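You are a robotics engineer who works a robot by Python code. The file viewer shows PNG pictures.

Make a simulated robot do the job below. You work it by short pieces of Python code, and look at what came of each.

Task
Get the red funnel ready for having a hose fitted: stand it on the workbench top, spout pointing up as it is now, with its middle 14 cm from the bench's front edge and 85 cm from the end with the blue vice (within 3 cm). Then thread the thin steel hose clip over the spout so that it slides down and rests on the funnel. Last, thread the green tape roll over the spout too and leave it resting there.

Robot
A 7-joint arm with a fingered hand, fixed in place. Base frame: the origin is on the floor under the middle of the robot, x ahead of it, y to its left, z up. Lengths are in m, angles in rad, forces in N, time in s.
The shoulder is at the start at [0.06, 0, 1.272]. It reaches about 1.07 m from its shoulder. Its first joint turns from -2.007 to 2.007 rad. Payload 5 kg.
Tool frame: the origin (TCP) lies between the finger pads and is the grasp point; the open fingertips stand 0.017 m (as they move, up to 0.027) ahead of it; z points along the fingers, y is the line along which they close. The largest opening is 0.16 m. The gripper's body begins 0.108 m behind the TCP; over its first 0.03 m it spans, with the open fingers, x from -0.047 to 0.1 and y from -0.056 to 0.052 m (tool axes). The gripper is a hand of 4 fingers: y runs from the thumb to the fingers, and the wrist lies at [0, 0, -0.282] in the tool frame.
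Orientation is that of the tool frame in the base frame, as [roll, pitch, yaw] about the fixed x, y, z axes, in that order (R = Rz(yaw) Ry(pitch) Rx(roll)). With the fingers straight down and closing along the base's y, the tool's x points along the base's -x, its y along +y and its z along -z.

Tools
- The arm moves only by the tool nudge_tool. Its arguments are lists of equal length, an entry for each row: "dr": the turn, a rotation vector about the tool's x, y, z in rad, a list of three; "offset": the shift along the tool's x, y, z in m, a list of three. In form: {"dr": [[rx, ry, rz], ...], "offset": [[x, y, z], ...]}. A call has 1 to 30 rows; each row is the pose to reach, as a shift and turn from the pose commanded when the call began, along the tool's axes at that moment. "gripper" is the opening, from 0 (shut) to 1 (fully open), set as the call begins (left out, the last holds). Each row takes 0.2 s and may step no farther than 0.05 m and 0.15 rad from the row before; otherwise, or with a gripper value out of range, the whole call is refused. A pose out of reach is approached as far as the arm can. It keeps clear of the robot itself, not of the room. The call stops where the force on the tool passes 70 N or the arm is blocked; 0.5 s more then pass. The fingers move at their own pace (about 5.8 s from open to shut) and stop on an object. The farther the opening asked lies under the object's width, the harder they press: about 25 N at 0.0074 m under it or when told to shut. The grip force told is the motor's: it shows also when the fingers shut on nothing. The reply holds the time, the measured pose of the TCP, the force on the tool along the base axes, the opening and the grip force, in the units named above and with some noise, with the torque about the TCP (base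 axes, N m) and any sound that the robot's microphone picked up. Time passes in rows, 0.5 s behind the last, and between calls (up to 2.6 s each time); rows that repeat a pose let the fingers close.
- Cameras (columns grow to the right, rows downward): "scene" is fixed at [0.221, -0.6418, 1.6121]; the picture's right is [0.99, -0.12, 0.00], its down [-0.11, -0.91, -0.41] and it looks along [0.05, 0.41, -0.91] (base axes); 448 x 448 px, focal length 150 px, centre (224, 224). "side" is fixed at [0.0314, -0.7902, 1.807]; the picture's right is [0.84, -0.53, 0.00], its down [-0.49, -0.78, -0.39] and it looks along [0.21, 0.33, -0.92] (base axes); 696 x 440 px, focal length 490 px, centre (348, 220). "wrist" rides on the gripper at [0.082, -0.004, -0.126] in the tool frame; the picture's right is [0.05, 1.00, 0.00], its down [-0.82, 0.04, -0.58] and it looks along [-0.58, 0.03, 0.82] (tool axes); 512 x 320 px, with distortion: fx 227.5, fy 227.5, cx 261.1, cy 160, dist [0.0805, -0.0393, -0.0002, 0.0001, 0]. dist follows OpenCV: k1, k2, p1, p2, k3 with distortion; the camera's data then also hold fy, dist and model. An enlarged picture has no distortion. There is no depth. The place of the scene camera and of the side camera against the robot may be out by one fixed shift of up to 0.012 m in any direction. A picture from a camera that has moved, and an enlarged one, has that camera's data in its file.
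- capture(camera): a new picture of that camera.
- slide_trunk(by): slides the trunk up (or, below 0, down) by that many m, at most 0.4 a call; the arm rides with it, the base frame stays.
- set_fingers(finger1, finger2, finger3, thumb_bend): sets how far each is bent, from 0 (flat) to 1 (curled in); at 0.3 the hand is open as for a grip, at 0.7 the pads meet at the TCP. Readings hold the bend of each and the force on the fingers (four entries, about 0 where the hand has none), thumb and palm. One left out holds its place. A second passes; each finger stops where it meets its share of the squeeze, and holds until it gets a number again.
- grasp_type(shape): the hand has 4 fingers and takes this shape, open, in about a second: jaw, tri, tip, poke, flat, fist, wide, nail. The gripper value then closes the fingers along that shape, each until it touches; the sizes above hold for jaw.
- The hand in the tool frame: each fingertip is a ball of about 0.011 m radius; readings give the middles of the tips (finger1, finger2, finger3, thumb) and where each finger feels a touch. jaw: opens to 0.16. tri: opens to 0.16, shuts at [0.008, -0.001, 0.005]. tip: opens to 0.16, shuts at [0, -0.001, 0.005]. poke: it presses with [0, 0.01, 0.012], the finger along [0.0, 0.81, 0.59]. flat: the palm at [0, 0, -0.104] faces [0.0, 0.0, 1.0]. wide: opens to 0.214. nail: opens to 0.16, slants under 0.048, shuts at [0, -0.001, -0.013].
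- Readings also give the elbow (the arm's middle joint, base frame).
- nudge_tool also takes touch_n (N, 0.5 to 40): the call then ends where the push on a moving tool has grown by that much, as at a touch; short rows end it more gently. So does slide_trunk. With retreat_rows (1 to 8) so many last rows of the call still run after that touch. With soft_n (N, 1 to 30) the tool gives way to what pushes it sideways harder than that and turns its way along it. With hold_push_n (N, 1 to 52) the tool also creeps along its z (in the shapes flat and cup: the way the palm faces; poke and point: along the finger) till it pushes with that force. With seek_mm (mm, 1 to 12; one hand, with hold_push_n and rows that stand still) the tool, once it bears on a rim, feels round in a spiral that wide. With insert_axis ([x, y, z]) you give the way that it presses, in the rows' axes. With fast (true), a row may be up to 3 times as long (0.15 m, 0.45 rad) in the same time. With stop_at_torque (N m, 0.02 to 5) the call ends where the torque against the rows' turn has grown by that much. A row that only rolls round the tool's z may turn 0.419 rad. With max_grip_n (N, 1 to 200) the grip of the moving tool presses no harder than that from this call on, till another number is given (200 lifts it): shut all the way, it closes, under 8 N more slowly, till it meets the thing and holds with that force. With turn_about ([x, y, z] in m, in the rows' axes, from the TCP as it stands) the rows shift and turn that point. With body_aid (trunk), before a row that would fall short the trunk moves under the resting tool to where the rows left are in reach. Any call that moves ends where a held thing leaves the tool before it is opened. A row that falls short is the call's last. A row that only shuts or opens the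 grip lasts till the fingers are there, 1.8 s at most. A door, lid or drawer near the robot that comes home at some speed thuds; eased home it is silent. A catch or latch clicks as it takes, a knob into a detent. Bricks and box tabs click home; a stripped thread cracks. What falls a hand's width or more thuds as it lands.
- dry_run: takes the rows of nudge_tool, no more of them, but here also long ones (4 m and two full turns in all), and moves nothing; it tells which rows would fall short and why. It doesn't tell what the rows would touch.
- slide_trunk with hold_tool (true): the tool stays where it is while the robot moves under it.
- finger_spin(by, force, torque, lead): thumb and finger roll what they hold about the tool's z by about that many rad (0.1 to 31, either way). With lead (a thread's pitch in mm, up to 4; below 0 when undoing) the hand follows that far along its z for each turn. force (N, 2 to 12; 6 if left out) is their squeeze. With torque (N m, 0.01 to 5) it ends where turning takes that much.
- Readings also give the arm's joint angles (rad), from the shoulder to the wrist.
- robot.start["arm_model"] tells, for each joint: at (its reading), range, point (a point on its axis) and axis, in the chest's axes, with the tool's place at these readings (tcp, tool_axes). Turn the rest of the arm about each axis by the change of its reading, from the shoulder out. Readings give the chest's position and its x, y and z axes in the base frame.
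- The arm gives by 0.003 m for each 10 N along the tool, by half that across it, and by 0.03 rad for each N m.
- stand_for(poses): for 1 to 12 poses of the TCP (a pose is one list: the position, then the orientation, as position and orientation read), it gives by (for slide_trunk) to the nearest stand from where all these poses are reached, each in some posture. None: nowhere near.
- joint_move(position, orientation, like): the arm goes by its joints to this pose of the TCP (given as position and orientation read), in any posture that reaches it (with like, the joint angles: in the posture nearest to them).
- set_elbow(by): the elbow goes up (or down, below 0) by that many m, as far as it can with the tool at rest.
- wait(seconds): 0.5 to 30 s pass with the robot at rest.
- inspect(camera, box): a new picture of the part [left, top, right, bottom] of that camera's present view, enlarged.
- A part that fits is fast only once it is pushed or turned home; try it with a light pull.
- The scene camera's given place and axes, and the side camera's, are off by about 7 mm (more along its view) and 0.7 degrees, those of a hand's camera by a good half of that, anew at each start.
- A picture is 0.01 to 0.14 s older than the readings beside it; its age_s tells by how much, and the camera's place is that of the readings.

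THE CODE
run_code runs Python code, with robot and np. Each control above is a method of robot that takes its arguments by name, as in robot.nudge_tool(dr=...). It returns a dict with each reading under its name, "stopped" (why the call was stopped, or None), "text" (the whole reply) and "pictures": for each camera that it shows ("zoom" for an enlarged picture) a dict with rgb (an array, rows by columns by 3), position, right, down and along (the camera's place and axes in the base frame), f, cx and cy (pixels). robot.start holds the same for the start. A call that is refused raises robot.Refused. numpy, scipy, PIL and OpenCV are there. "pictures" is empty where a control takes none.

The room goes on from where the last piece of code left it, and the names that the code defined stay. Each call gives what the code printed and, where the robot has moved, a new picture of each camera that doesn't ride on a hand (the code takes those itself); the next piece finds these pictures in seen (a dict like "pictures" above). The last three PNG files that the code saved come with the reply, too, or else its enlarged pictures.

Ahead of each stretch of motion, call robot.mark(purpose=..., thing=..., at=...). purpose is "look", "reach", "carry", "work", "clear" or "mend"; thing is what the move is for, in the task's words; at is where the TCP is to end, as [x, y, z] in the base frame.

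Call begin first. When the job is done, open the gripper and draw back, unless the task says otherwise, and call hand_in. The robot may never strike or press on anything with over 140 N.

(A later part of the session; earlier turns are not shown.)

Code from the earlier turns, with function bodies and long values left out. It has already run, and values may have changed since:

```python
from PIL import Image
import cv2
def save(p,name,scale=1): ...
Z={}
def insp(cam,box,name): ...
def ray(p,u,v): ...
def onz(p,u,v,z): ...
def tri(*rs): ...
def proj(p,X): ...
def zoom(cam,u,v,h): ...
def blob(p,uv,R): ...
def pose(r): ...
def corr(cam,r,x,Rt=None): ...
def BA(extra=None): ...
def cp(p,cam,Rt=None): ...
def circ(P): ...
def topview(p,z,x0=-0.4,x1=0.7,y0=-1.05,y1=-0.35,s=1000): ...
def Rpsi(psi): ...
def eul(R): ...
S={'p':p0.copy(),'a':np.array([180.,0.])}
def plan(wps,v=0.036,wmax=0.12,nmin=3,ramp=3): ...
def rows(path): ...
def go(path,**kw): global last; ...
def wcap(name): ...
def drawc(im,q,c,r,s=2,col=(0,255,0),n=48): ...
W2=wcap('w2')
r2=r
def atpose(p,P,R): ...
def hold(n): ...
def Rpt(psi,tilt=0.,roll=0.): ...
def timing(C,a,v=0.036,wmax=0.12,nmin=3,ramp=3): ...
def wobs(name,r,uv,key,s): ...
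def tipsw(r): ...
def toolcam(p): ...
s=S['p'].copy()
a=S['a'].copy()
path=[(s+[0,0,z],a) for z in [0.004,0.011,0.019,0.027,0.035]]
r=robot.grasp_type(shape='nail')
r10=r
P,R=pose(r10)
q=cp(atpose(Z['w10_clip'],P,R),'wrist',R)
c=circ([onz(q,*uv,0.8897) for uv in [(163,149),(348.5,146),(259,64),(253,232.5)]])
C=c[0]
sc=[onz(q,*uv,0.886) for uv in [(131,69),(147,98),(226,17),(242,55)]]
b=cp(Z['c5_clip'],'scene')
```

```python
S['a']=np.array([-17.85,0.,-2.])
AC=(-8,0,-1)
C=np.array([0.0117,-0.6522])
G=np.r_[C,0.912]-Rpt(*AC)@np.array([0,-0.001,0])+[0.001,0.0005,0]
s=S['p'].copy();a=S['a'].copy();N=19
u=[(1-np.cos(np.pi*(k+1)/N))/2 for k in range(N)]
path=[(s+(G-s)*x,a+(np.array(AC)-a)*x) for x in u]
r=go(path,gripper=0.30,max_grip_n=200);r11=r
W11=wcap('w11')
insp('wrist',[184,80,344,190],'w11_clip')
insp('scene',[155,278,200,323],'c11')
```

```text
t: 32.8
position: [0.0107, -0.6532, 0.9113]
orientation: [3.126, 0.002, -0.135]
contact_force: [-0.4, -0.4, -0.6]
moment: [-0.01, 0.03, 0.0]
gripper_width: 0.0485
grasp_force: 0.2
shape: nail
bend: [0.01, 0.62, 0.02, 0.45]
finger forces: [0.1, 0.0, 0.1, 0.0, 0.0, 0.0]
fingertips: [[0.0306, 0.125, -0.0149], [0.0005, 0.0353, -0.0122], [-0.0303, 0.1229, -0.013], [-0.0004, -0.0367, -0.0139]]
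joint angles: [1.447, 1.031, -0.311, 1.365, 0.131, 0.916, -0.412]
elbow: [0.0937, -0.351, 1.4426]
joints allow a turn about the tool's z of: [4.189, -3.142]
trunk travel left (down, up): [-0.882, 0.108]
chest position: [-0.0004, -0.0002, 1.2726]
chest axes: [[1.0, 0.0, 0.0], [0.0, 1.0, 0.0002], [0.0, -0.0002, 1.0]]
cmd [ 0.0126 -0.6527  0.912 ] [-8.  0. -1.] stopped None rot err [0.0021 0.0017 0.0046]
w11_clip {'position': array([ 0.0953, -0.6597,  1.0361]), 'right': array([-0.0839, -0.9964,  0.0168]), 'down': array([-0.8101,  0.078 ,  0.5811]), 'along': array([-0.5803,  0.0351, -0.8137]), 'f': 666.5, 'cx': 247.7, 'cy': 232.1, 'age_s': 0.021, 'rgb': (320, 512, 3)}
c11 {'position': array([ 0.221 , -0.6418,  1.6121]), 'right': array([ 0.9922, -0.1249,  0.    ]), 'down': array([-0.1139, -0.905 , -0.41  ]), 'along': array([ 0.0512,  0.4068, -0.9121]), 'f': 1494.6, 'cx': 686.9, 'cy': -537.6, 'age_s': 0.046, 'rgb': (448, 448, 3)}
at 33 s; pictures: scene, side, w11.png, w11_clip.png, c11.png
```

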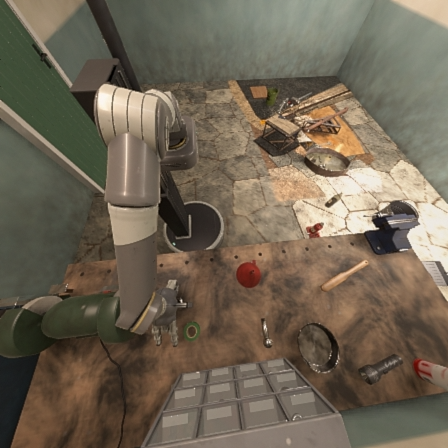

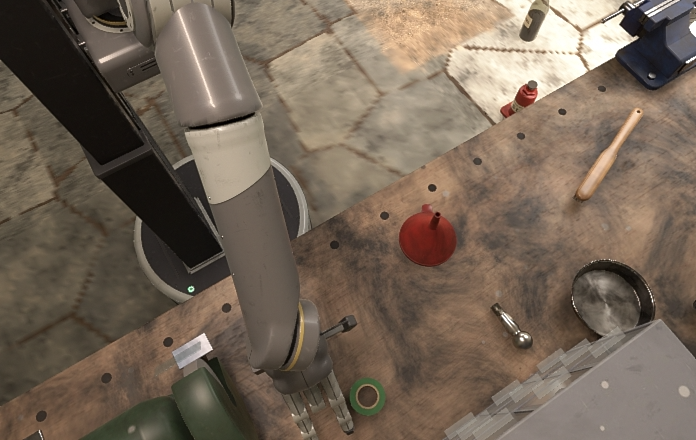

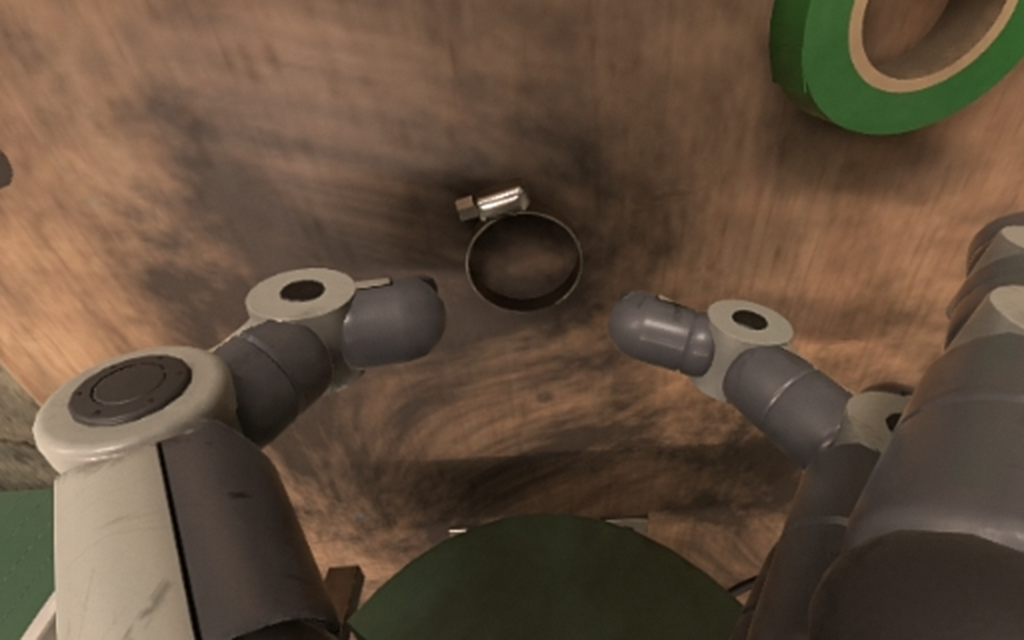

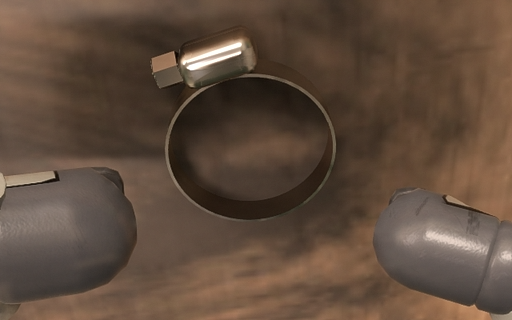

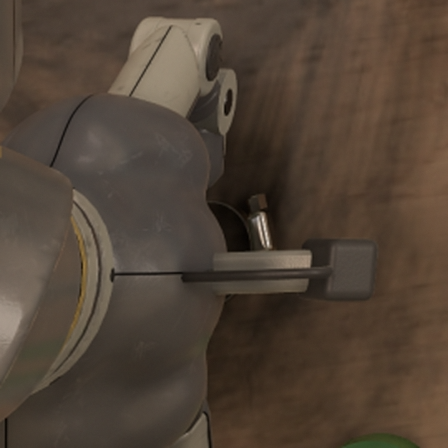

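```python
P,R=pose(r11);q=cp(atpose(Z['w11_clip'],P,R),'wrist',R)
c=circ([onz(q,*uv,0.8897) for uv in [(164.5,148),(336.5,145),(254,72.5),(248,220.5)]]);print(c)
tt=tipsw(r11);print(tt)
print('pads',onz(q,137,232,tt[3,2]),onz(q,373,238,tt[1,2]))
s=S['p'].copy();a=S['a'].copy()
G2=s[:2]+np.clip(c[0]-tt[[1,3],:2].mean(0),-0.002,0.002)+[0.0005,0.0005];print(G2)
zs=[0.907,0.902,0.897,0.892,0.888,0.885,0.883,0.8815,0.880,0.8785,0.877,0.8755,0.874]
path=[(np.r_[s[:2]+(G2-s[:2])*min(1,(i+1)/3),z],a) for i,z in enumerate(zs)]
r=go(path,touch_n=2.0);r12=r
S['p'][:2]=G2
insp('wrist',[184,100,344,210],'w12_clip')
print(tipsw(r))
```

```text
(array([ 0.01  , -0.6527]), np.float64(0.0422), array([ 0.0003,  0.0003, -0.0004, -0.0003]))
[[ 0.0243 -0.7809  0.9281]
 [ 0.0065 -0.6881  0.924 ]
 [-0.0358 -0.7707  0.9263]
 [ 0.0153 -0.6166  0.9246]]
pads [ 0.0125 -0.6285  0.9246] [ 0.0058 -0.6772  0.924 ]
[ 0.0122 -0.6525]
t: 35.7
position: [0.0107, -0.6534, 0.8791]
orientation: [3.128, 0.002, -0.135]
contact_force: [0.1, 0.2, 0.9]
moment: [0.04, 0.0, 0.0]
gripper_width: 0.0485
grasp_force: 0.1
shape: nail
bend: [0.01, 0.62, 0.02, 0.44]
finger forces: [0.0, 0.0, 0.0, 0.1, 1.0, 0.1]
fingertips: [[0.0306, 0.125, -0.0149], [0.0005, 0.0353, -0.0122], [-0.0303, 0.1229, -0.013], [-0.0004, -0.0367, -0.0139]]
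touch: [-, -, -, [0.001, -0.0365, -0.0021]]
joint angles: [1.457, 1.089, -0.297, 1.342, 0.155, 0.874, -0.403]
elbow: [0.09, -0.3585, 1.4221]
joints allow a turn about the tool's z of: [4.014, -3.142]
trunk travel left (down, up): [-0.882, 0.108]
chest position: [-0.0005, -0.0001, 1.2726]
chest axes: [[1.0, 0.0, 0.0], [0.0, 1.0, 0.0002], [0.0, -0.0002, 1.0]]
stopped in row 12: the force on the tool changed by as much as was asked; the commanded pose now lies on the row's line, as far along as the tool got
cmd [ 0.0107 -0.6534  0.8791] [-8.  0. -1.] stopped stopped in row 12: the force on the tool changed by as much as was asked; the commanded pose now lies on the row's line, as far along as the tool got rot err [0.0041 0.0015 0.0046]
w12_clip {'position': array([ 0.0943, -0.6602,  1.0054]), 'right': array([-0.085 , -0.9962,  0.0154]), 'down': array([-0.8121,  0.0783,  0.5784]), 'along': array([-0.5774,  0.0366, -0.8156]), 'f': 664.6, 'cx': 247.7, 'cy': 174.3, 'age_s': 0.046, 'rgb': (320, 512, 3)}
[[ 0.0243 -0.7812  0.8956]
 [ 0.0065 -0.6883  0.8918]
 [-0.0358 -0.7709  0.8938]
 [ 0.0153 -0.6168  0.8925]]
at 36 s; pictures: scene, side, w12_clip.png
```

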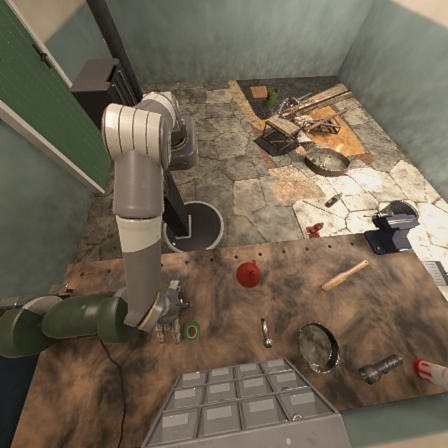

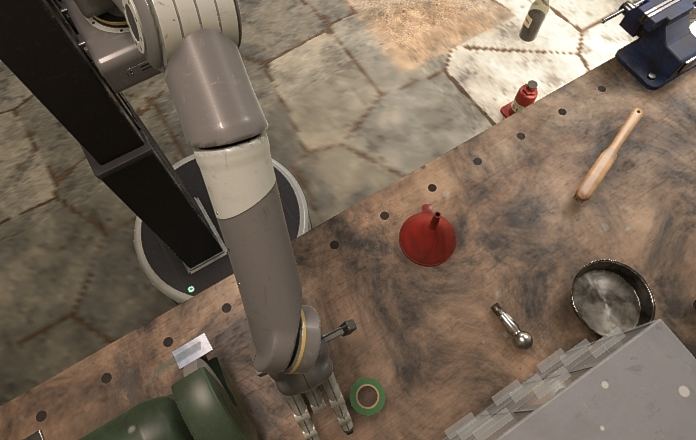

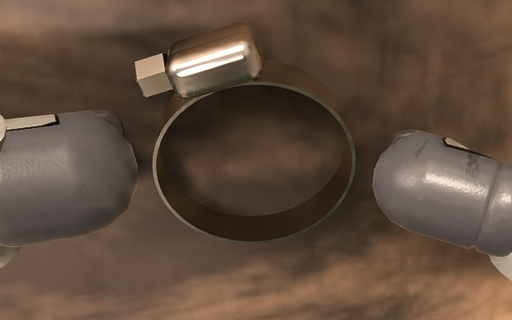

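```python
r=go(hold(4),gripper=0.0,max_grip_n=5,hold_push_n=3);r13=r
insp('wrist',[184,100,344,210],'w13_clip')
print(tipsw(r))
```

```text
t: 38.2
position: [0.0109, -0.6572, 0.8829]
orientation: [3.099, 0.002, -0.137]
contact_force: [-0.3, -2.2, 6.6]
mean force: [-0.25, -2.16, 5.49]
moment: [-0.73, 0.09, 0.0]
gripper_width: 0.0343
grasp_force: 5.1
shape: nail
bend: [0.17, 0.66, 0.17, 0.5]
finger forces: [3.4, 4.2, 3.3, 0.1, 4.2, 0.0]
fingertips: [[0.0306, 0.1068, -0.002], [0.0001, 0.0277, -0.0112], [-0.0296, 0.1066, -0.002], [0.0001, -0.0309, -0.0141]]
touch: [[0.0298, 0.107, 0.0073], [0.0003, 0.0187, -0.0089], [-0.0306, 0.1078, 0.0069], [0.0008, -0.0208, -0.0109]]
joint angles: [1.456, 1.075, -0.295, 1.363, 0.171, 0.834, -0.398]
elbow: [0.0878, -0.356, 1.4229]
joints allow a turn about the tool's z of: [4.014, -3.142]
trunk travel left (down, up): [-0.882, 0.108]
chest position: [-0.0005, 0.0002, 1.2727]
chest axes: [[1.0, 0.0, 0.0], [0.0, 1.0, -0.0001], [0.0, 0.0001, 1.0]]
cmd [ 0.0122 -0.6525  0.8791] [-8.  0. -1.] stopped None rot err [-0.0246  0.0054  0.0027]
w13_clip {'position': array([ 0.0945, -0.6591,  1.0063]), 'right': array([-0.0856, -0.9953,  0.0431]), 'down': array([-0.8104,  0.0948,  0.5781]), 'along': array([-0.5795,  0.0146, -0.8148]), 'f': 664.6, 'cx': 247.7, 'cy': 174.3, 'age_s': 0.044, 'rgb': (320, 512, 3)}
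[[ 0.0267 -0.767   0.8894]
 [ 0.0073 -0.6842  0.8953]
 [-0.0329 -0.7586  0.8895]
 [ 0.0153 -0.626   0.8957]]
at 38 s; pictures: scene, side, w13_clip.png
```

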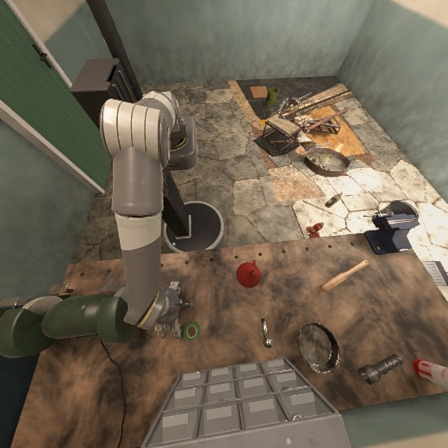

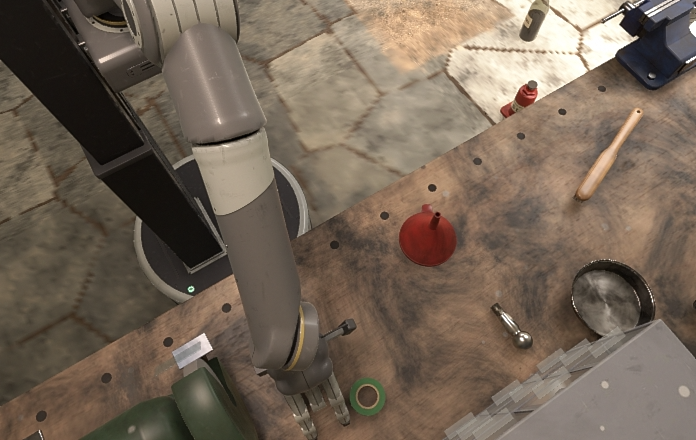

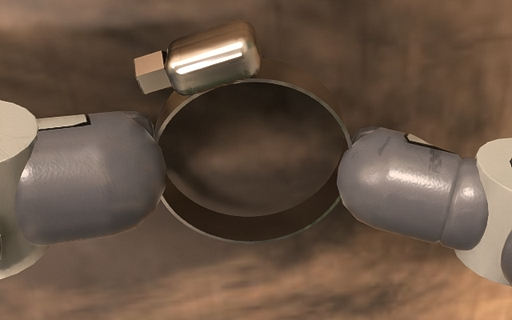

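```python
S['p'][2]=0.8815
robot.mark(purpose='carry',thing='thin steel hose clip',at=[0.345,-0.5715,1.02])
s=S['p'].copy();a=S['a'].copy()
path=[(s+[0,0,z],a) for z in [0.004,0.011,0.019,0.027,0.035,0.043]]
r=go(path);r14=r
insp('wrist',[184,100,344,210],'w14_clip')
print(tipsw(r))
```

```text
t: 39.9
position: [0.0097, -0.6528, 0.9216]
orientation: [3.123, 0.001, -0.136]
contact_force: [0.4, 0.3, -0.3]
moment: [0.0, 0.0, 0.03]
gripper_width: 0.0343
grasp_force: 5.3
shape: nail
bend: [0.22, 0.66, 0.23, 0.5]
finger forces: [0.0, 4.3, 0.0, 0.0, 4.2, 0.0]
fingertips: [[0.0309, 0.1015, 0.0018], [0.0001, 0.0277, -0.0112], [-0.0296, 0.1001, 0.0008], [0.0001, -0.0309, -0.0141]]
touch: [-, [-0.0002, 0.0182, -0.0097], -, [0.0011, -0.0206, -0.0111]]
joint angles: [1.445, 1.012, -0.316, 1.37, 0.124, 0.932, -0.415]
elbow: [0.0912, -0.3497, 1.4439]
joints allow a turn about the tool's z of: [4.189, -3.142]
trunk travel left (down, up): [-0.882, 0.108]
chest position: [-0.0006, -0.0003, 1.2726]
chest axes: [[1.0, 0.0, 0.0001], [0.0, 1.0, 0.0003], [-0.0001, -0.0003, 1.0]]
cmd [ 0.0122 -0.6525  0.9245] [-8.  0. -1.] stopped None rot err [-0.001   0.0011  0.0036]
w14_clip {'position': array([ 0.093 , -0.6601,  1.0473]), 'right': array([-0.0848, -0.9962,  0.0166]), 'down': array([-0.8106,  0.0786,  0.5803]), 'along': array([-0.5795,  0.0357, -0.8142]), 'f': 664.6, 'cx': 247.7, 'cy': 174.3, 'age_s': 0.043, 'rgb': (320, 512, 3)}
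[[ 0.0266 -0.7576  0.9217]
 [ 0.0061 -0.68    0.9333]
 [-0.0332 -0.748   0.9227]
 [ 0.014  -0.6219  0.9351]]
at 40 s; pictures: scene, side, w14_clip.png
```

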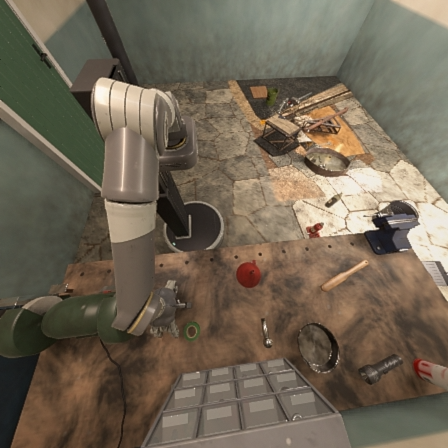

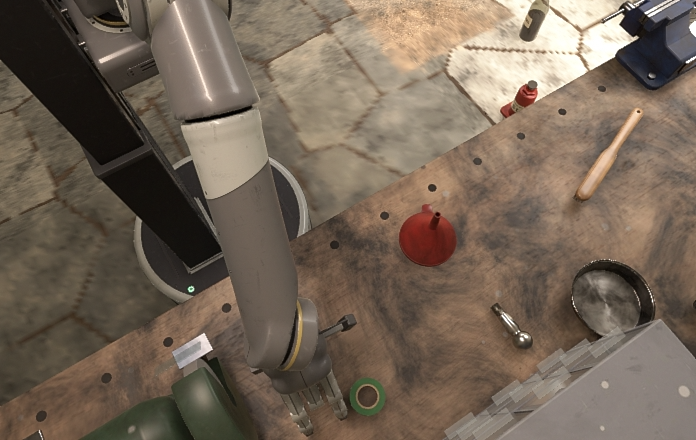

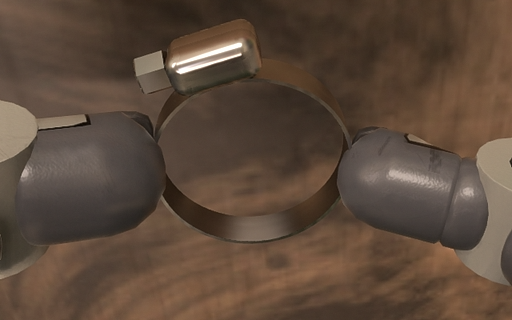

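```python
S['p']=np.array([0.0112,-0.6525,0.9218])
AT=(35,0,-1)
ring=np.array([0,-0.0012,-0.006])
T=np.array([0.345,-0.5715,1.030])-Rpt(*AT)@ring+[0.001,0.0004,0]
robot.mark(purpose='carry',thing='thin steel hose clip',at=[float(x) for x in T])
s=S['p'].copy()
path=plan([(s+[0.0,0,0.09],(-6,0,-1)),(s+[0.12,0.03,0.17],(10,0,-1)),(T+[-0.05,-0.012,0.07],(33,0,-1)),(T+[0,0,0.04],AT),(T,AT)],v=0.027,ramp=4)
for p,a in path[-9:]: print(p,a)
r=go(path);r15=r
W15=wcap('w15')
insp('wrist',[184,80,344,210],'w15_clip')
insp('side',[390,165,490,265],'s15')
```

```text
[ 0.2189 -0.6024  1.0706] [21.0774  0.     -1.    ]
[ 0.2437 -0.5965  1.0721] [24.1283  0.     -1.    ]
[ 0.2686 -0.5907  1.0716] [27.0869  0.     -1.    ]
[ 0.2932 -0.5848  1.0683] [29.8928  0.     -1.    ]
[ 0.3171 -0.5792  1.061 ] [32.4241  0.     -1.    ]
[ 0.3356 -0.5748  1.0494] [34.1717  0.     -1.    ]
[ 0.3445 -0.5727  1.0365] [34.868  0.    -1.   ]
[ 0.3466 -0.5722  1.0272] [34.994  0.    -1.   ]
[ 0.3467 -0.5722  1.024 ] [35.  0. -1.]
t: 44.5
position: [0.3464, -0.5734, 1.0254]
orientation: [3.123, -0.008, 0.611]
contact_force: [-0.6, 0.6, -1.0]
moment: [0.02, -0.02, 0.0]
gripper_width: 0.0343
grasp_force: 5.3
shape: nail
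bend: [0.22, 0.66, 0.23, 0.5]
finger forces: [0.0, 4.1, 0.1, 0.0, 4.0, 0.0]
fingertips: [[0.0304, 0.0997, 0.0017], [0.0001, 0.0277, -0.0112], [-0.0296, 0.1001, 0.0008], [0.0001, -0.0309, -0.0141]]
touch: [-, [-0.0001, 0.0193, -0.0096], -, [0.0019, -0.0208, -0.0112]]
joint angles: [0.993, 0.794, -0.176, 1.45, -0.108, 1.047, -0.546]
elbow: [0.2231, -0.2583, 1.5146]
joints allow a turn about the tool's z of: [4.887, -2.967]
trunk travel left (down, up): [-0.882, 0.108]
chest position: [-0.0006, -0.0002, 1.2726]
chest axes: [[1.0, 0.0, 0.0], [0.0, 1.0, 0.0002], [0.0, -0.0002, 1.0]]
cmd [ 0.3467 -0.5722  1.024 ] [35.  0. -1.] stopped None rot err [ 0.0037 -0.0072  0.0001]
w15_clip {'position': array([ 0.4103, -0.524 ,  1.1509]), 'right': array([ 0.6148, -0.7885,  0.0184]), 'down': array([-0.6532, -0.4961,  0.5721]), 'along': array([-0.4419, -0.3636, -0.8201]), 'f': 563.9, 'cx': 248.9, 'cy': 196.4, 'age_s': 0.02, 'rgb': (320, 512, 3)}
s15 {'position': array([ 0.0314, -0.7902,  1.807 ]), 'right': array([ 0.8449, -0.5349,  0.    ]), 'down': array([-0.4935, -0.7796, -0.3857]), 'along': array([ 0.2063,  0.3259, -0.9226]), 'f': 2157.0, 'cx': -56.8, 'cy': 242.0, 'age_s': 0.016, 'rgb': (440, 696, 3)}
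at 44 s; pictures: scene, side, w15.png, w15_clip.png, s15.png
```

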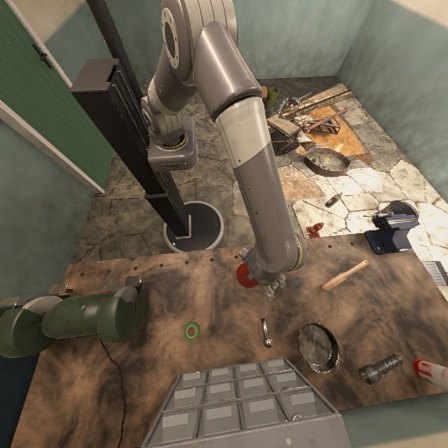

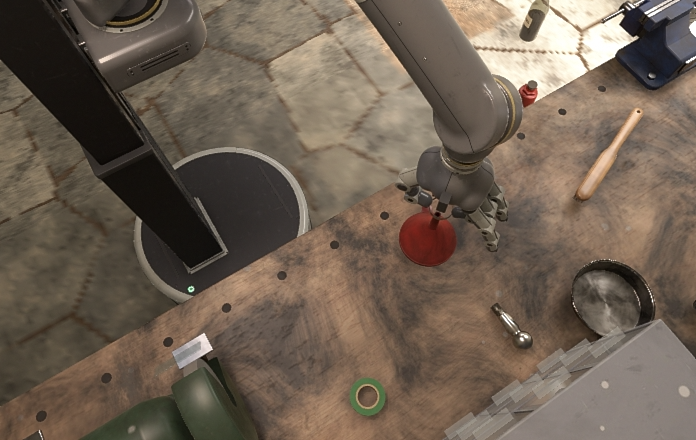

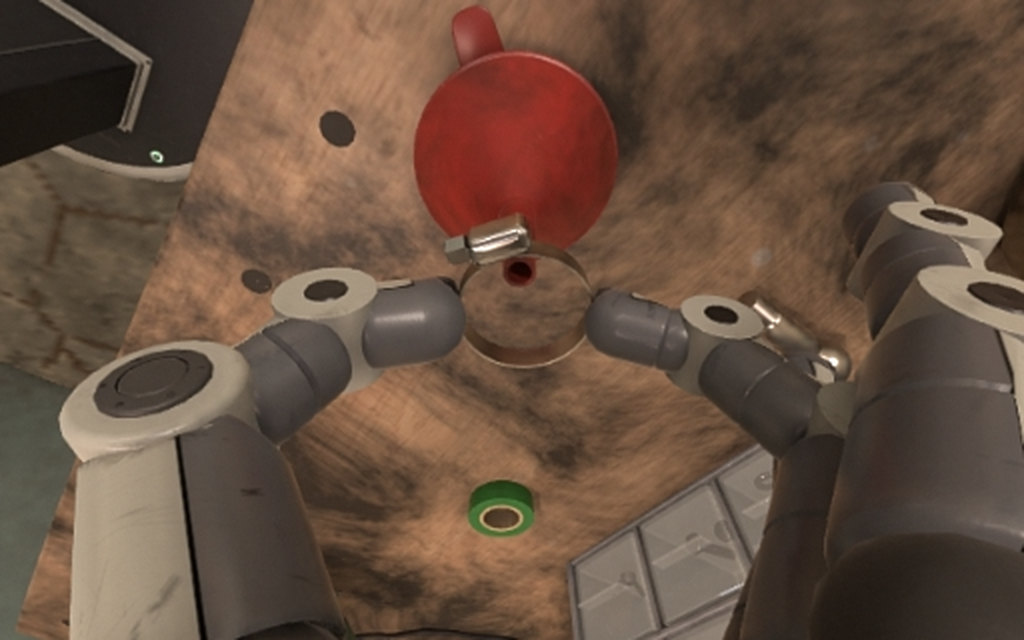

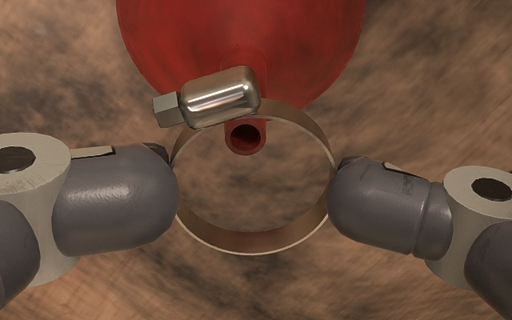

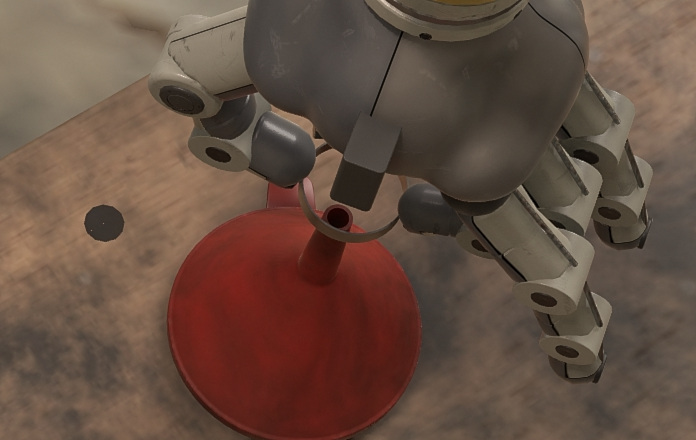

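```python
wobs('w15_clip',r15,(245,136.5),('p','sp2'),0.004)
def ex(x,pts): return [(x[21]-0.8805)/0.0008]
X=BA(ex);zt=X[21]
P,R=pose(r15);q=cp(atpose(Z['w15_clip'],P,R),'wrist',R)
SP=X[26+3*4:29+3*4].copy()
print('spout',onz(q,245,136.5,SP[2]))
print('ring',circ([onz(q,*uv,P[2]+0.0104) for uv in [(250,255),(262,115),(175,165),(331,160),(200,240),(305,238)]]))
b=cp(Z['s15'],'side');print('ring side',circ([onz(b,*uv,P[2]+0.0104) for uv in [(304,190),(320,219),(355,233),(385,226),(398,215)]]), onz(b,337.5,217,SP[2]))
print('neck',tri(ray(cp(Z['s_fun'],'side'),375,225),ray(cp(Z['c_fun'],'scene'),221,277)))
# cone profile from the silhouette in w2
P,R=pose(r2);q=cp(atpose(W2,P,R),'wrist',R);ax=X[26:28]
im=cv2.resize(np.ascontiguousarray(W2['rgb']).astype(np.uint8),None,fx=4,fy=4,interpolation=cv2.INTER_CUBIC)
for z,rr in [(zt+0.004,0.0577),(0.92,0.0332),(0.939,0.02),(0.955,0.0088)]: drawc(im,q,[*ax,z],rr,s=4)
Image.fromarray(im[:800,600:1500]).save('ov.png')
```

```text
cost 19.952480108953004 
scene [-0.0009  0.0005  0.0035  0.003  -0.0107  0.0088] 
side [-0.002   0.0059 -0.0023 -0.0044 -0.0016  0.0034] 
wrist [-0.0039 -0.0029  0.0001 -0.0084  0.003   0.0013] 
shift [-0.0042  0.0091  0.0017] 
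bench [ 0.8807  0.4214 -0.4842  0.1202 -0.0028] [0.0007 0.0004 0.0005 0.0002 0.0017]
spout [ 0.2182 -0.7821  1.0062] [0.0006 0.0007 0.0012]
tape [ 0.0797 -0.7588  0.8976] [0.0007 0.0007 0.0015]
clip [ 0.0123 -0.6507  0.8892] [0.0008 0.0006 0.0025]
brush [ 0.888  -0.5849  0.921 ] [0.0029 0.0014 0.0024]
sp2 [ 0.3443 -0.5718  1.0073] [0.0005 0.0005 0.001 ]
spout [ 0.3439 -0.5722  1.0073]
ring (array([ 0.345 , -0.5732]), np.float64(0.0413), array([ 0.0002,  0.0003, -0.0003, -0.0001,  0.0001, -0.0001]))
ring side (array([ 0.3467, -0.5715]), np.float64(0.0402), array([-0.0001,  0.0001, -0.0001, -0.0001,  0.0001])) [ 0.3446 -0.5714  1.0073]
neck (array([ 0.2186, -0.7827,  0.955 ]), [0.0003528608205774537, 0.0003528608205773147])
at 44 s; pictures: ov.png
```

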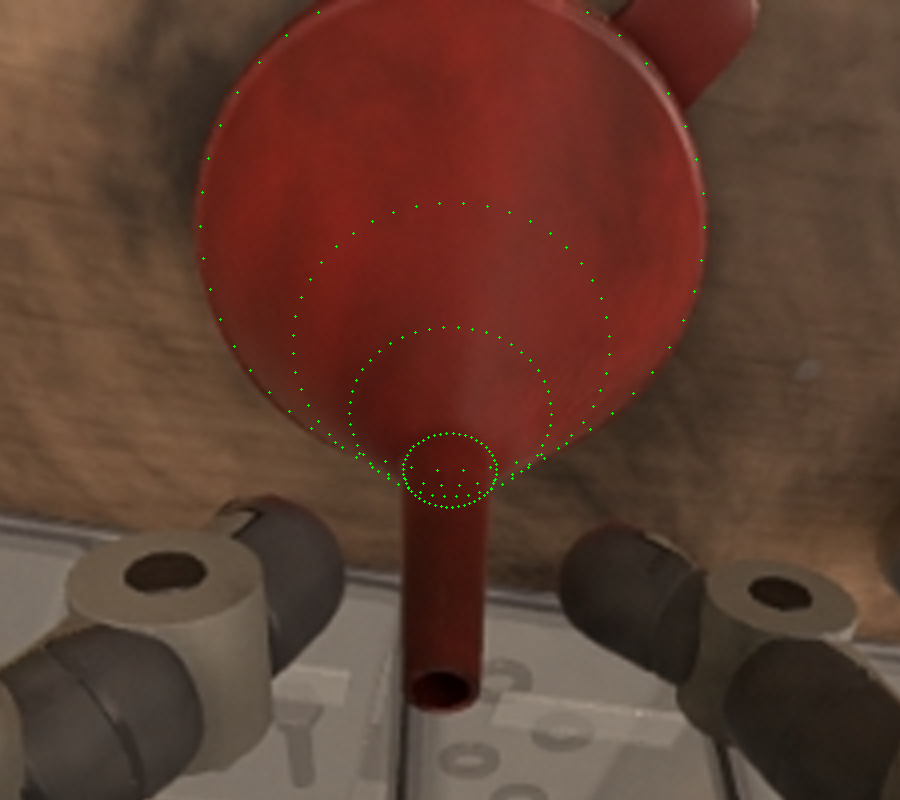

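```python
s=S['p'].copy();a=S['a'].copy()
G2=s[:2]+[-0.0012,0.0008]
robot.mark(purpose='carry',thing='thin steel hose clip',at=[float(G2[0]),float(G2[1]),0.941])
zs=list(np.linspace(s[2],0.949,16)[1:])+[0.945,0.942,0.9405]
path=[(np.r_[s[:2]+(G2-s[:2])*min(1,(i+1)/3),z],a) for i,z in enumerate(zs)]
r=go(path,touch_n=1.8);r16=r
S['p'][:2]=G2
insp('wrist',[184,80,344,230],'w16_clip')
insp('side',[385,180,485,280],'s16')
```

```text
t: 48.4
position: [0.3453, -0.5722, 0.9403]
orientation: [3.123, -0.008, 0.611]
contact_force: [-0.2, -0.6, 1.5]
moment: [0.0, 0.01, -0.01]
gripper_width: 0.0343
grasp_force: 4.9
shape: nail
bend: [0.22, 0.66, 0.23, 0.5]
finger forces: [0.1, 4.2, 0.1, 0.1, 4.1, 0.0]
fingertips: [[0.0304, 0.0997, 0.0017], [0.0001, 0.0277, -0.0112], [-0.0296, 0.1001, 0.0008], [0.0001, -0.0309, -0.0141]]
touch: [-, [0.0003, 0.0193, -0.0095], -, [-0.0002, -0.0204, -0.0115]]
joint angles: [1.009, 0.925, -0.155, 1.45, -0.042, 0.888, -0.513]
elbow: [0.2336, -0.2856, 1.4743]
joints allow a turn about the tool's z of: [4.363, -2.967]
trunk travel left (down, up): [-0.882, 0.108]
chest position: [-0.0004, -0.0002, 1.2726]
chest axes: [[1.0, 0.0, -0.0001], [0.0, 1.0, 0.0002], [0.0001, -0.0002, 1.0]]
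cmd [ 0.3455 -0.5714  0.9405] [35.  0. -1.] stopped None rot err [ 0.0037 -0.0072  0.0001]
w16_clip {'position': array([ 0.41  , -0.5225,  1.0665]), 'right': array([ 0.6157, -0.7877,  0.0201]), 'down': array([-0.6536, -0.4964,  0.5713]), 'along': array([-0.44  , -0.3649, -0.8205]), 'f': 489.4, 'cx': 249.9, 'cy': 170.4, 'age_s': 0.023, 'rgb': (320, 512, 3)}
s16 {'position': array([ 0.0314, -0.7902,  1.807 ]), 'right': array([ 0.8449, -0.5349,  0.    ]), 'down': array([-0.4935, -0.7796, -0.3857]), 'along': array([ 0.2063,  0.3259, -0.9226]), 'f': 2157.0, 'cx': -34.8, 'cy': 176.0, 'age_s': 0.02, 'rgb': (440, 696, 3)}
at 48 s; pictures: scene, side, w16_clip.png, s16.png
```

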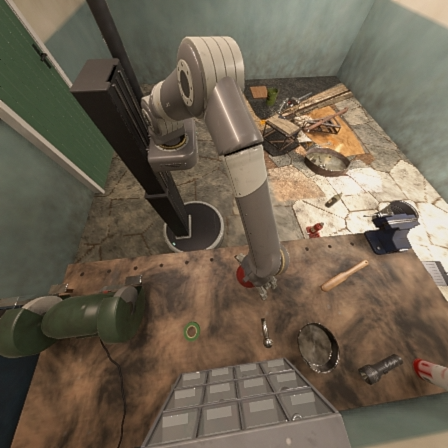

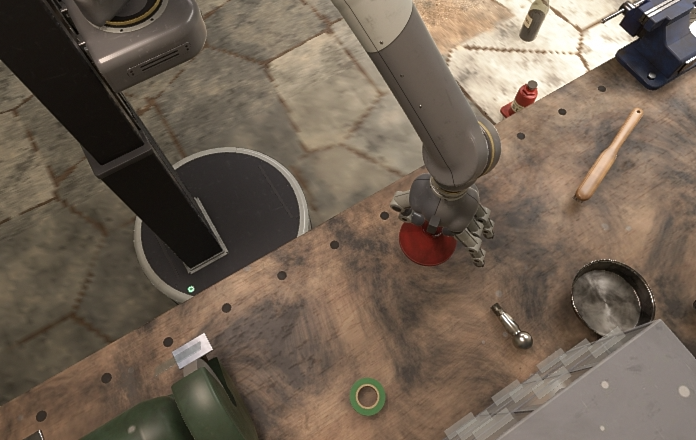

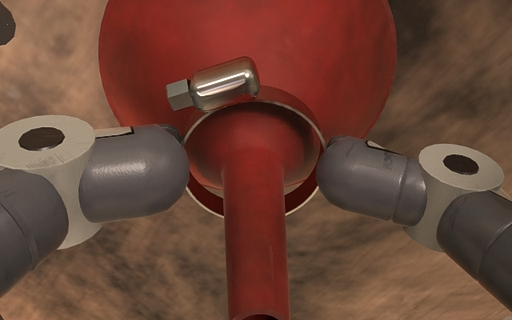

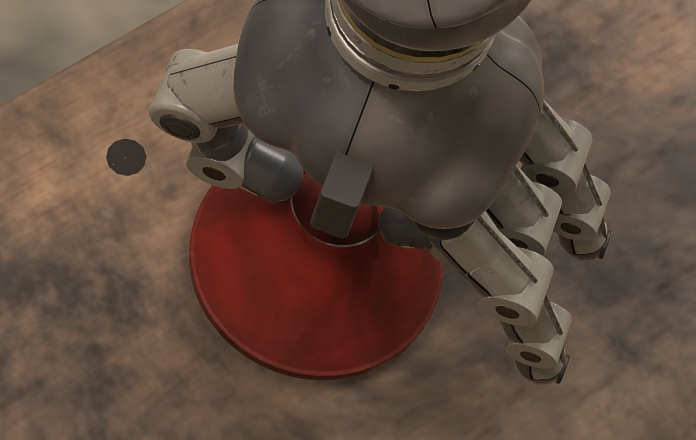

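```python
s=S['p'].copy();a=S['a'].copy()
E=s+[-0.003,-0.002,0.095]
robot.mark(purpose='clear',thing='thin steel hose clip',at=[float(x) for x in E])
path=hold(4)+plan([(s+[0,0,0.06],a),(E,(40,1,-1))],v=0.025,ramp=2)
r=go(path,gripper=0.32,max_grip_n=200);r17=r
insp('wrist',[194,30,324,160],'w17_clip')
insp('side',[385,180,485,280],'s17')
```

```text
t: 51.7
position: [0.3428, -0.5731, 1.0362]
orientation: [3.119, 0.014, 0.698]
contact_force: [-0.2, -0.5, 0.5]
moment: [-0.01, 0.0, -0.01]
gripper_width: 0.0509
grasp_force: 0.1
shape: nail
bend: [0.02, 0.61, 0.02, 0.43]
finger forces: [0.1, 0.0, 0.0, 0.1, 0.1, 0.0]
fingertips: [[0.03, 0.1239, -0.0151], [0.0002, 0.0361, -0.0092], [-0.0306, 0.1251, -0.0146], [-0.0002, -0.0388, -0.0114]]
joint angles: [0.993, 0.768, -0.175, 1.464, -0.138, 1.049, -0.614]
elbow: [0.2155, -0.2499, 1.5245]
joints allow a turn about the tool's z of: [5.061, -2.793]
trunk travel left (down, up): [-0.882, 0.108]
chest position: [-0.0005, -0.0001, 1.2726]
chest axes: [[1.0, 0.0, 0.0], [0.0, 1.0, 0.0001], [0.0, -0.0001, 1.0]]
cmd [ 0.3425 -0.5734  1.0355] [40.  1. -1.] stopped None rot err [-0.0017 -0.0059 -0.0001]
w17_clip {'position': array([ 0.402 , -0.5151,  1.1587]), 'right': array([ 0.6809, -0.7321,  0.022 ]), 'down': array([-0.5996, -0.54  ,  0.5907]), 'along': array([-0.4206, -0.4154, -0.8066]), 'f': 572.1, 'cx': 261.1, 'cy': 319.9, 'age_s': 0.021, 'rgb': (320, 512, 3)}
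s17 {'position': array([ 0.0314, -0.7902,  1.807 ]), 'right': array([ 0.8449, -0.5349,  0.    ]), 'down': array([-0.4935, -0.7796, -0.3857]), 'along': array([ 0.2063,  0.3259, -0.9226]), 'f': 2157.0, 'cx': -34.8, 'cy': 176.0, 'age_s': 0.018, 'rgb': (440, 696, 3)}
at 52 s; pictures: scene, side, w17_clip.png, s17.png
```

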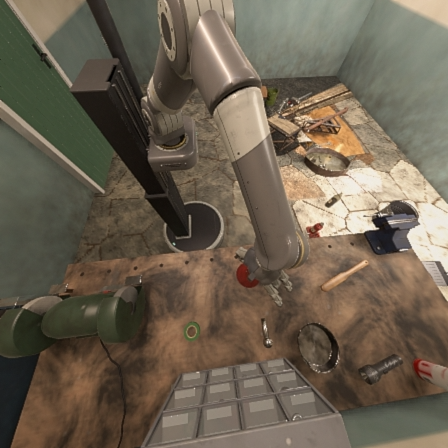

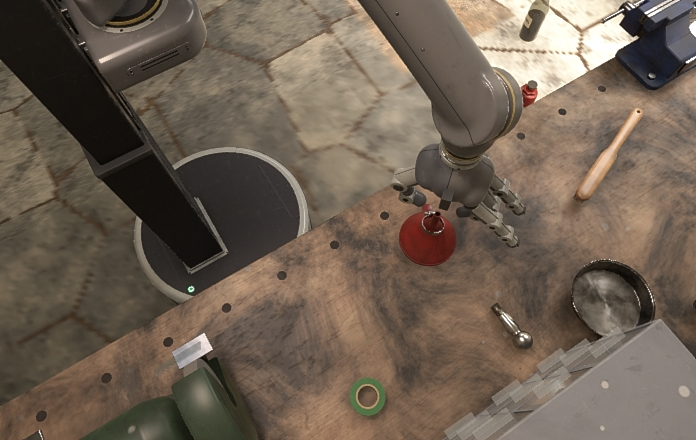

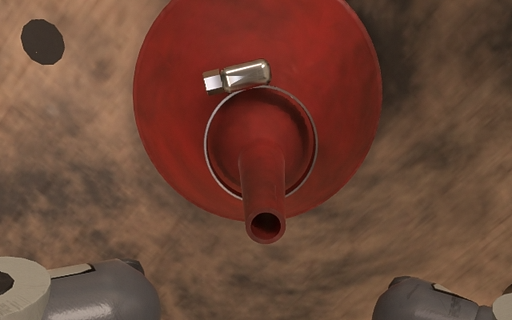

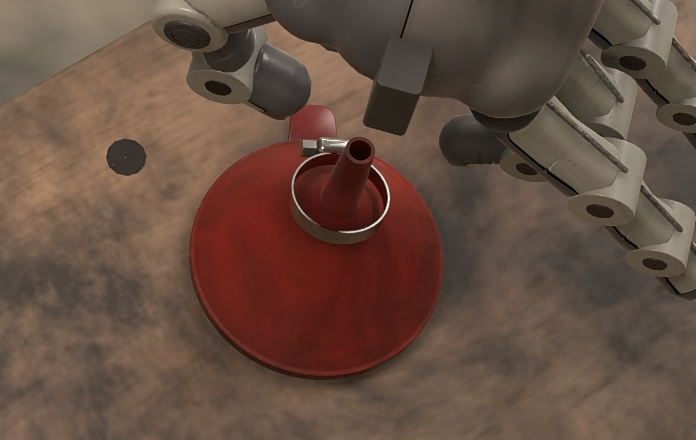

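```python
AP=(88,7,-0.5);Rp=Rpt(*AP)
G=np.array([0.0797,-0.7588,0.895])-Rp@np.array([0,-0.001,0.005])+[0.0012,0.0003,0]
print(G)
s=S['p'].copy()
path=plan([(s+[-0.03,-0.02,0.04],(46,2,-1)),(G+[0.06,0.06,0.17],(80,7,-0.5)),(G+[0,0,0.11],AP),(G+[0,0,0.06],AP),(G+[0,0,0.028],AP)],v=0.03,ramp=4)
d=robot.dry_run(**rows(path+[(G,np.array(AP))]))['text'];print(d,len(path))
if d.startswith('every row'):
    robot.mark(purpose='reach',thing='green tape roll',at=[float(x) for x in G])
    robot.grasp_type(shape='tip')
    r=go(path,gripper=0.50);r18=r
    W18=wcap('w18')
    insp('wrist',[184,50,344,180],'w18_tape')
```

```text
[ 0.0819 -0.7579  0.9   ]
every row is in reach
fingertips at the last pose, as now bent (base frame): [[0.207, -0.731, 0.913], [0.118, -0.759, 0.91], [0.206, -0.791, 0.92], [0.044, -0.756, 0.912]] 17
t: 56.5
position: [0.0819, -0.7585, 0.9269]
orientation: [3.133, 0.122, 1.537]
contact_force: [0.7, 0.2, 0.7]
moment: [-0.04, 0.02, 0.03]
gripper_width: 0.0808
grasp_force: 0.1
shape: tip
bend: [0.02, 0.5, 0.03, 0.49]
finger forces: [0.0, 0.0, 0.1, 0.0, 0.1, 0.1]
fingertips: [[0.0302, 0.1253, -0.0157], [0.0003, 0.0502, 0.0055], [-0.0304, 0.1225, -0.0117], [0.0006, -0.0523, 0.0046]]
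joint angles: [1.548, 1.173, 0.01, 0.965, -0.286, 1.031, -1.78]
elbow: [0.069, -0.3699, 1.3874]
joints allow a turn about the tool's z of: [5.411, -1.396]
trunk travel left (down, up): [-0.882, 0.108]
chest position: [-0.0005, -0.0002, 1.2726]
chest axes: [[1.0, 0.0, 0.0], [0.0, 1.0, 0.0002], [0.0, -0.0002, 1.0]]
cmd [ 0.0819 -0.7579  0.928 ] [88.   7.  -0.5] stopped None rot err [0.0002 0.0001 0.0011]
w18_tape {'position': array([ 0.082 , -0.6634,  1.0433]), 'right': array([0.9998, 0.0178, 0.0027]), 'down': array([ 0.0113, -0.7408,  0.6716]), 'along': array([ 0.0139, -0.6714, -0.7408]), 'f': 568.2, 'cx': 248.9, 'cy': 270.1, 'age_s': 0.018, 'rgb': (320, 512, 3)}
at 56 s; pictures: scene, side, w18.png, w18_tape.png
```

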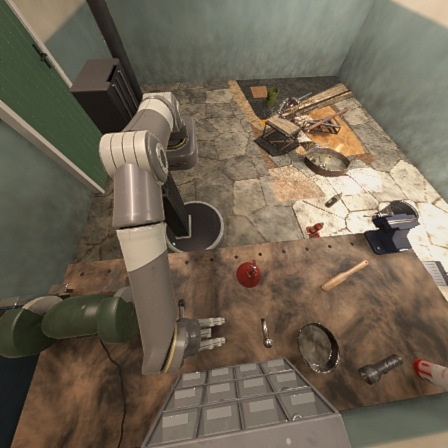

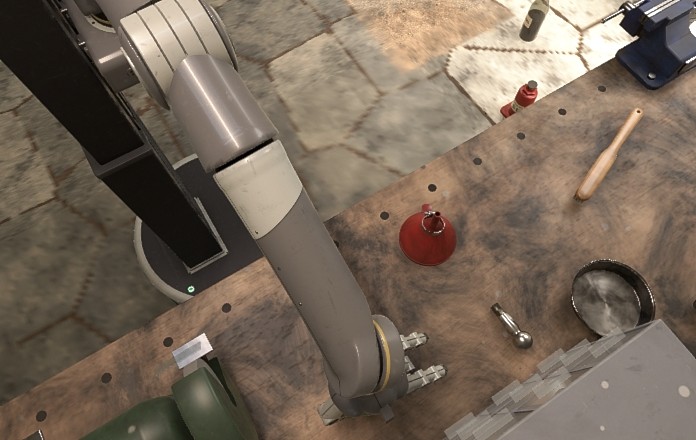

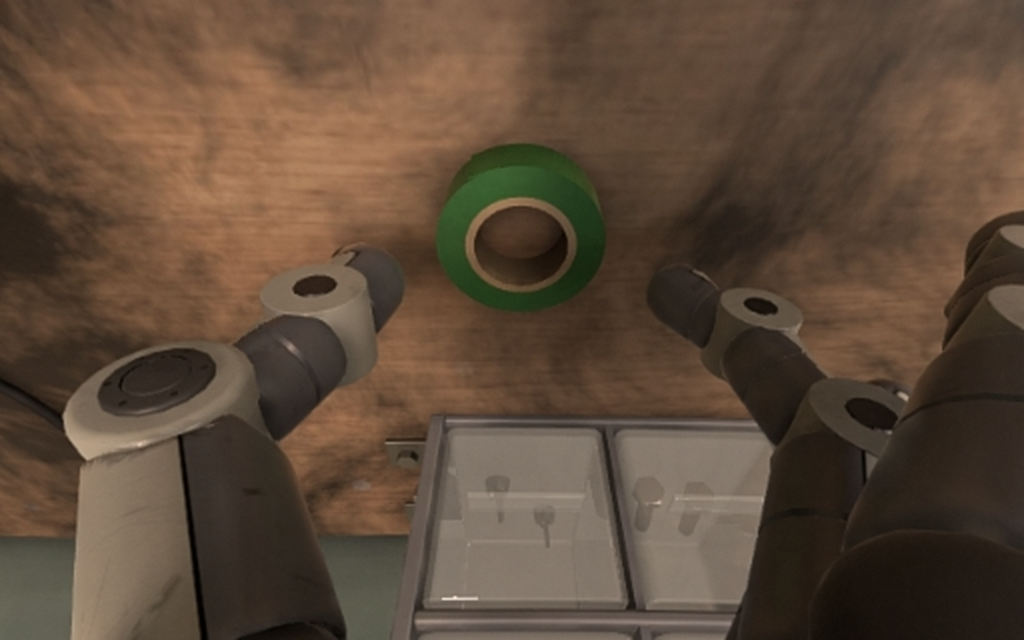

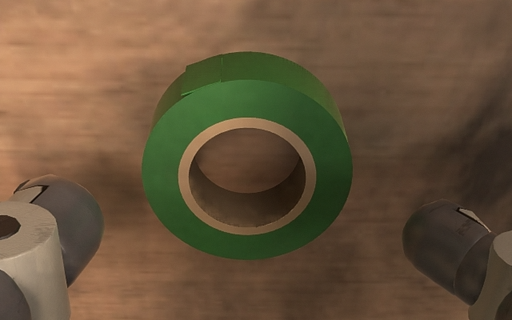

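```python
P,R=pose(r18);q=cp(atpose(Z['w18_tape'],P,R),'wrist',R)
c=circ([onz(q,*uv,0.8985) for uv in [(141.5,170),(353,170),(247,80),(247,260)]]);print(c)
t=onz(q,247,227,0.8985);print('bottom',tri((t,np.array([0,0,1.])),ray(q,247,193.5)))
tt=tipsw(r18);print(tt[[1,3]].mean(0))
s=S['p'].copy();a=S['a'].copy()
G2=s[:2]+np.clip(c[0]-tt[[1,3],:2].mean(0),-0.002,0.002)*0.7;print(G2)
zs=[0.923,0.918,0.913,0.909,0.906,0.904,0.9025,0.901,0.8995,0.898,0.8965]
path=[(np.r_[s[:2]+(G2-s[:2])*min(1,(i+1)/3),z],a) for i,z in enumerate(zs)]
r=go(path,touch_n=2.0);r19=r
S['p'][:2]=G2
print(tipsw(r))
if r['position'][2]<0.9035:
    r=go(hold(3),gripper=0.0,max_grip_n=9);r20=r
    print(tipsw(r))
insp('wrist',[184,80,344,200],'w20_tape')
```

```text
(array([ 0.0799, -0.7593]), np.float64(0.0626), array([ 0.0001,  0.0001, -0.0001, -0.    ]))
bottom (array([ 0.0802, -0.7765,  0.8797]), [6.40614017369266e-05, 6.406140173691151e-05])
[ 0.0809 -0.7586  0.9218]
[ 0.0812 -0.7584]
t: 59.2
position: [0.0817, -0.7587, 0.8998]
orientation: [3.134, 0.119, 1.537]
contact_force: [-0.5, -0.1, 0.5]
moment: [0.05, 0.01, -0.01]
gripper_width: 0.0789
grasp_force: 0.0
shape: tip
bend: [0.02, 0.5, 0.03, 0.5]
finger forces: [0.0, 0.0, 0.1, 0.1, 0.0, 0.0]
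fingertips: [[0.0302, 0.1253, -0.0157], [0.0003, 0.0502, 0.0055], [-0.0304, 0.1225, -0.0117], [-0.0005, -0.0535, 0.0045]]
joint angles: [1.548, 1.227, 0.012, 0.937, -0.279, 1.002, -1.772]
elbow: [0.0694, -0.3767, 1.366]
joints allow a turn about the tool's z of: [5.411, -1.396]
trunk travel left (down, up): [-0.882, 0.108]
chest position: [-0.0005, -0.0001, 1.2726]
chest axes: [[1.0, 0.0, 0.0], [0.0, 1.0, 0.0002], [0.0, -0.0002, 1.0]]
stopped in row 11: the force on the tool changed by as much as was asked; the commanded pose now lies on the row's line, as far along as the tool got
cmd [ 0.0817 -0.7587  0.8998] [88.   7.  -0.5] stopped stopped in row 11: the force on the tool changed by as much as was asked; the commanded pose now lies on the row's line, as far along as the tool got rot err [0.0032 0.001  0.001 ]
[[ 0.2079 -0.731   0.9127]
 [ 0.1319 -0.7607  0.8947]
 [ 0.2031 -0.7915  0.9159]
 [ 0.0282 -0.758   0.895 ]]
t: 61.5
position: [0.0816, -0.7588, 0.8998]
orientation: [3.134, 0.119, 1.537]
contact_force: [-0.8, 0.1, 0.4]
mean force: [-0.19, -0.05, 0.55]
moment: [0.01, 0.03, 0.02]
gripper_width: 0.0563
grasp_force: 8.8
shape: tip
bend: [0.22, 0.56, 0.19, 0.55]
finger forces: [0.0, 7.6, 0.0, 0.0, 8.2, 0.0]
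fingertips: [[0.0301, 0.1014, 0.0015], [0.0, 0.0383, 0.006], [-0.03, 0.104, 0.0002], [0.0002, -0.0408, 0.0038]]
touch: [-, [0.001, 0.0303, 0.0061], -, [-0.0007, -0.0322, 0.0048]]
joint angles: [1.548, 1.227, 0.012, 0.937, -0.281, 1.002, -1.772]
elbow: [0.0694, -0.3767, 1.366]
joints allow a turn about the tool's z of: [5.411, -1.396]
trunk travel left (down, up): [-0.882, 0.108]
chest position: [-0.0005, -0.0002, 1.2726]
chest axes: [[1.0, 0.0, 0.0], [0.0, 1.0, 0.0002], [0.0, -0.0002, 1.0]]
cmd [ 0.0812 -0.7584  0.8998] [88.   7.  -0.5] stopped None rot err [0.0032 0.001  0.001 ]
[[ 0.184  -0.7324  0.8955]
 [ 0.1199 -0.7608  0.8941]
 [ 0.1845 -0.792   0.9039]
 [ 0.0408 -0.7577  0.8957]]
w20_tape {'position': array([ 0.0806, -0.6638,  1.0138]), 'right': array([0.9998, 0.0194, 0.0022]), 'down': array([ 0.013 , -0.7427,  0.6695]), 'along': array([ 0.0147, -0.6694, -0.7428]), 'f': 610.9, 'cx': 248.4, 'cy': 212.7, 'age_s': 0.024, 'rgb': (320, 512, 3)}
at 62 s; pictures: scene, side, w20_tape.png
```

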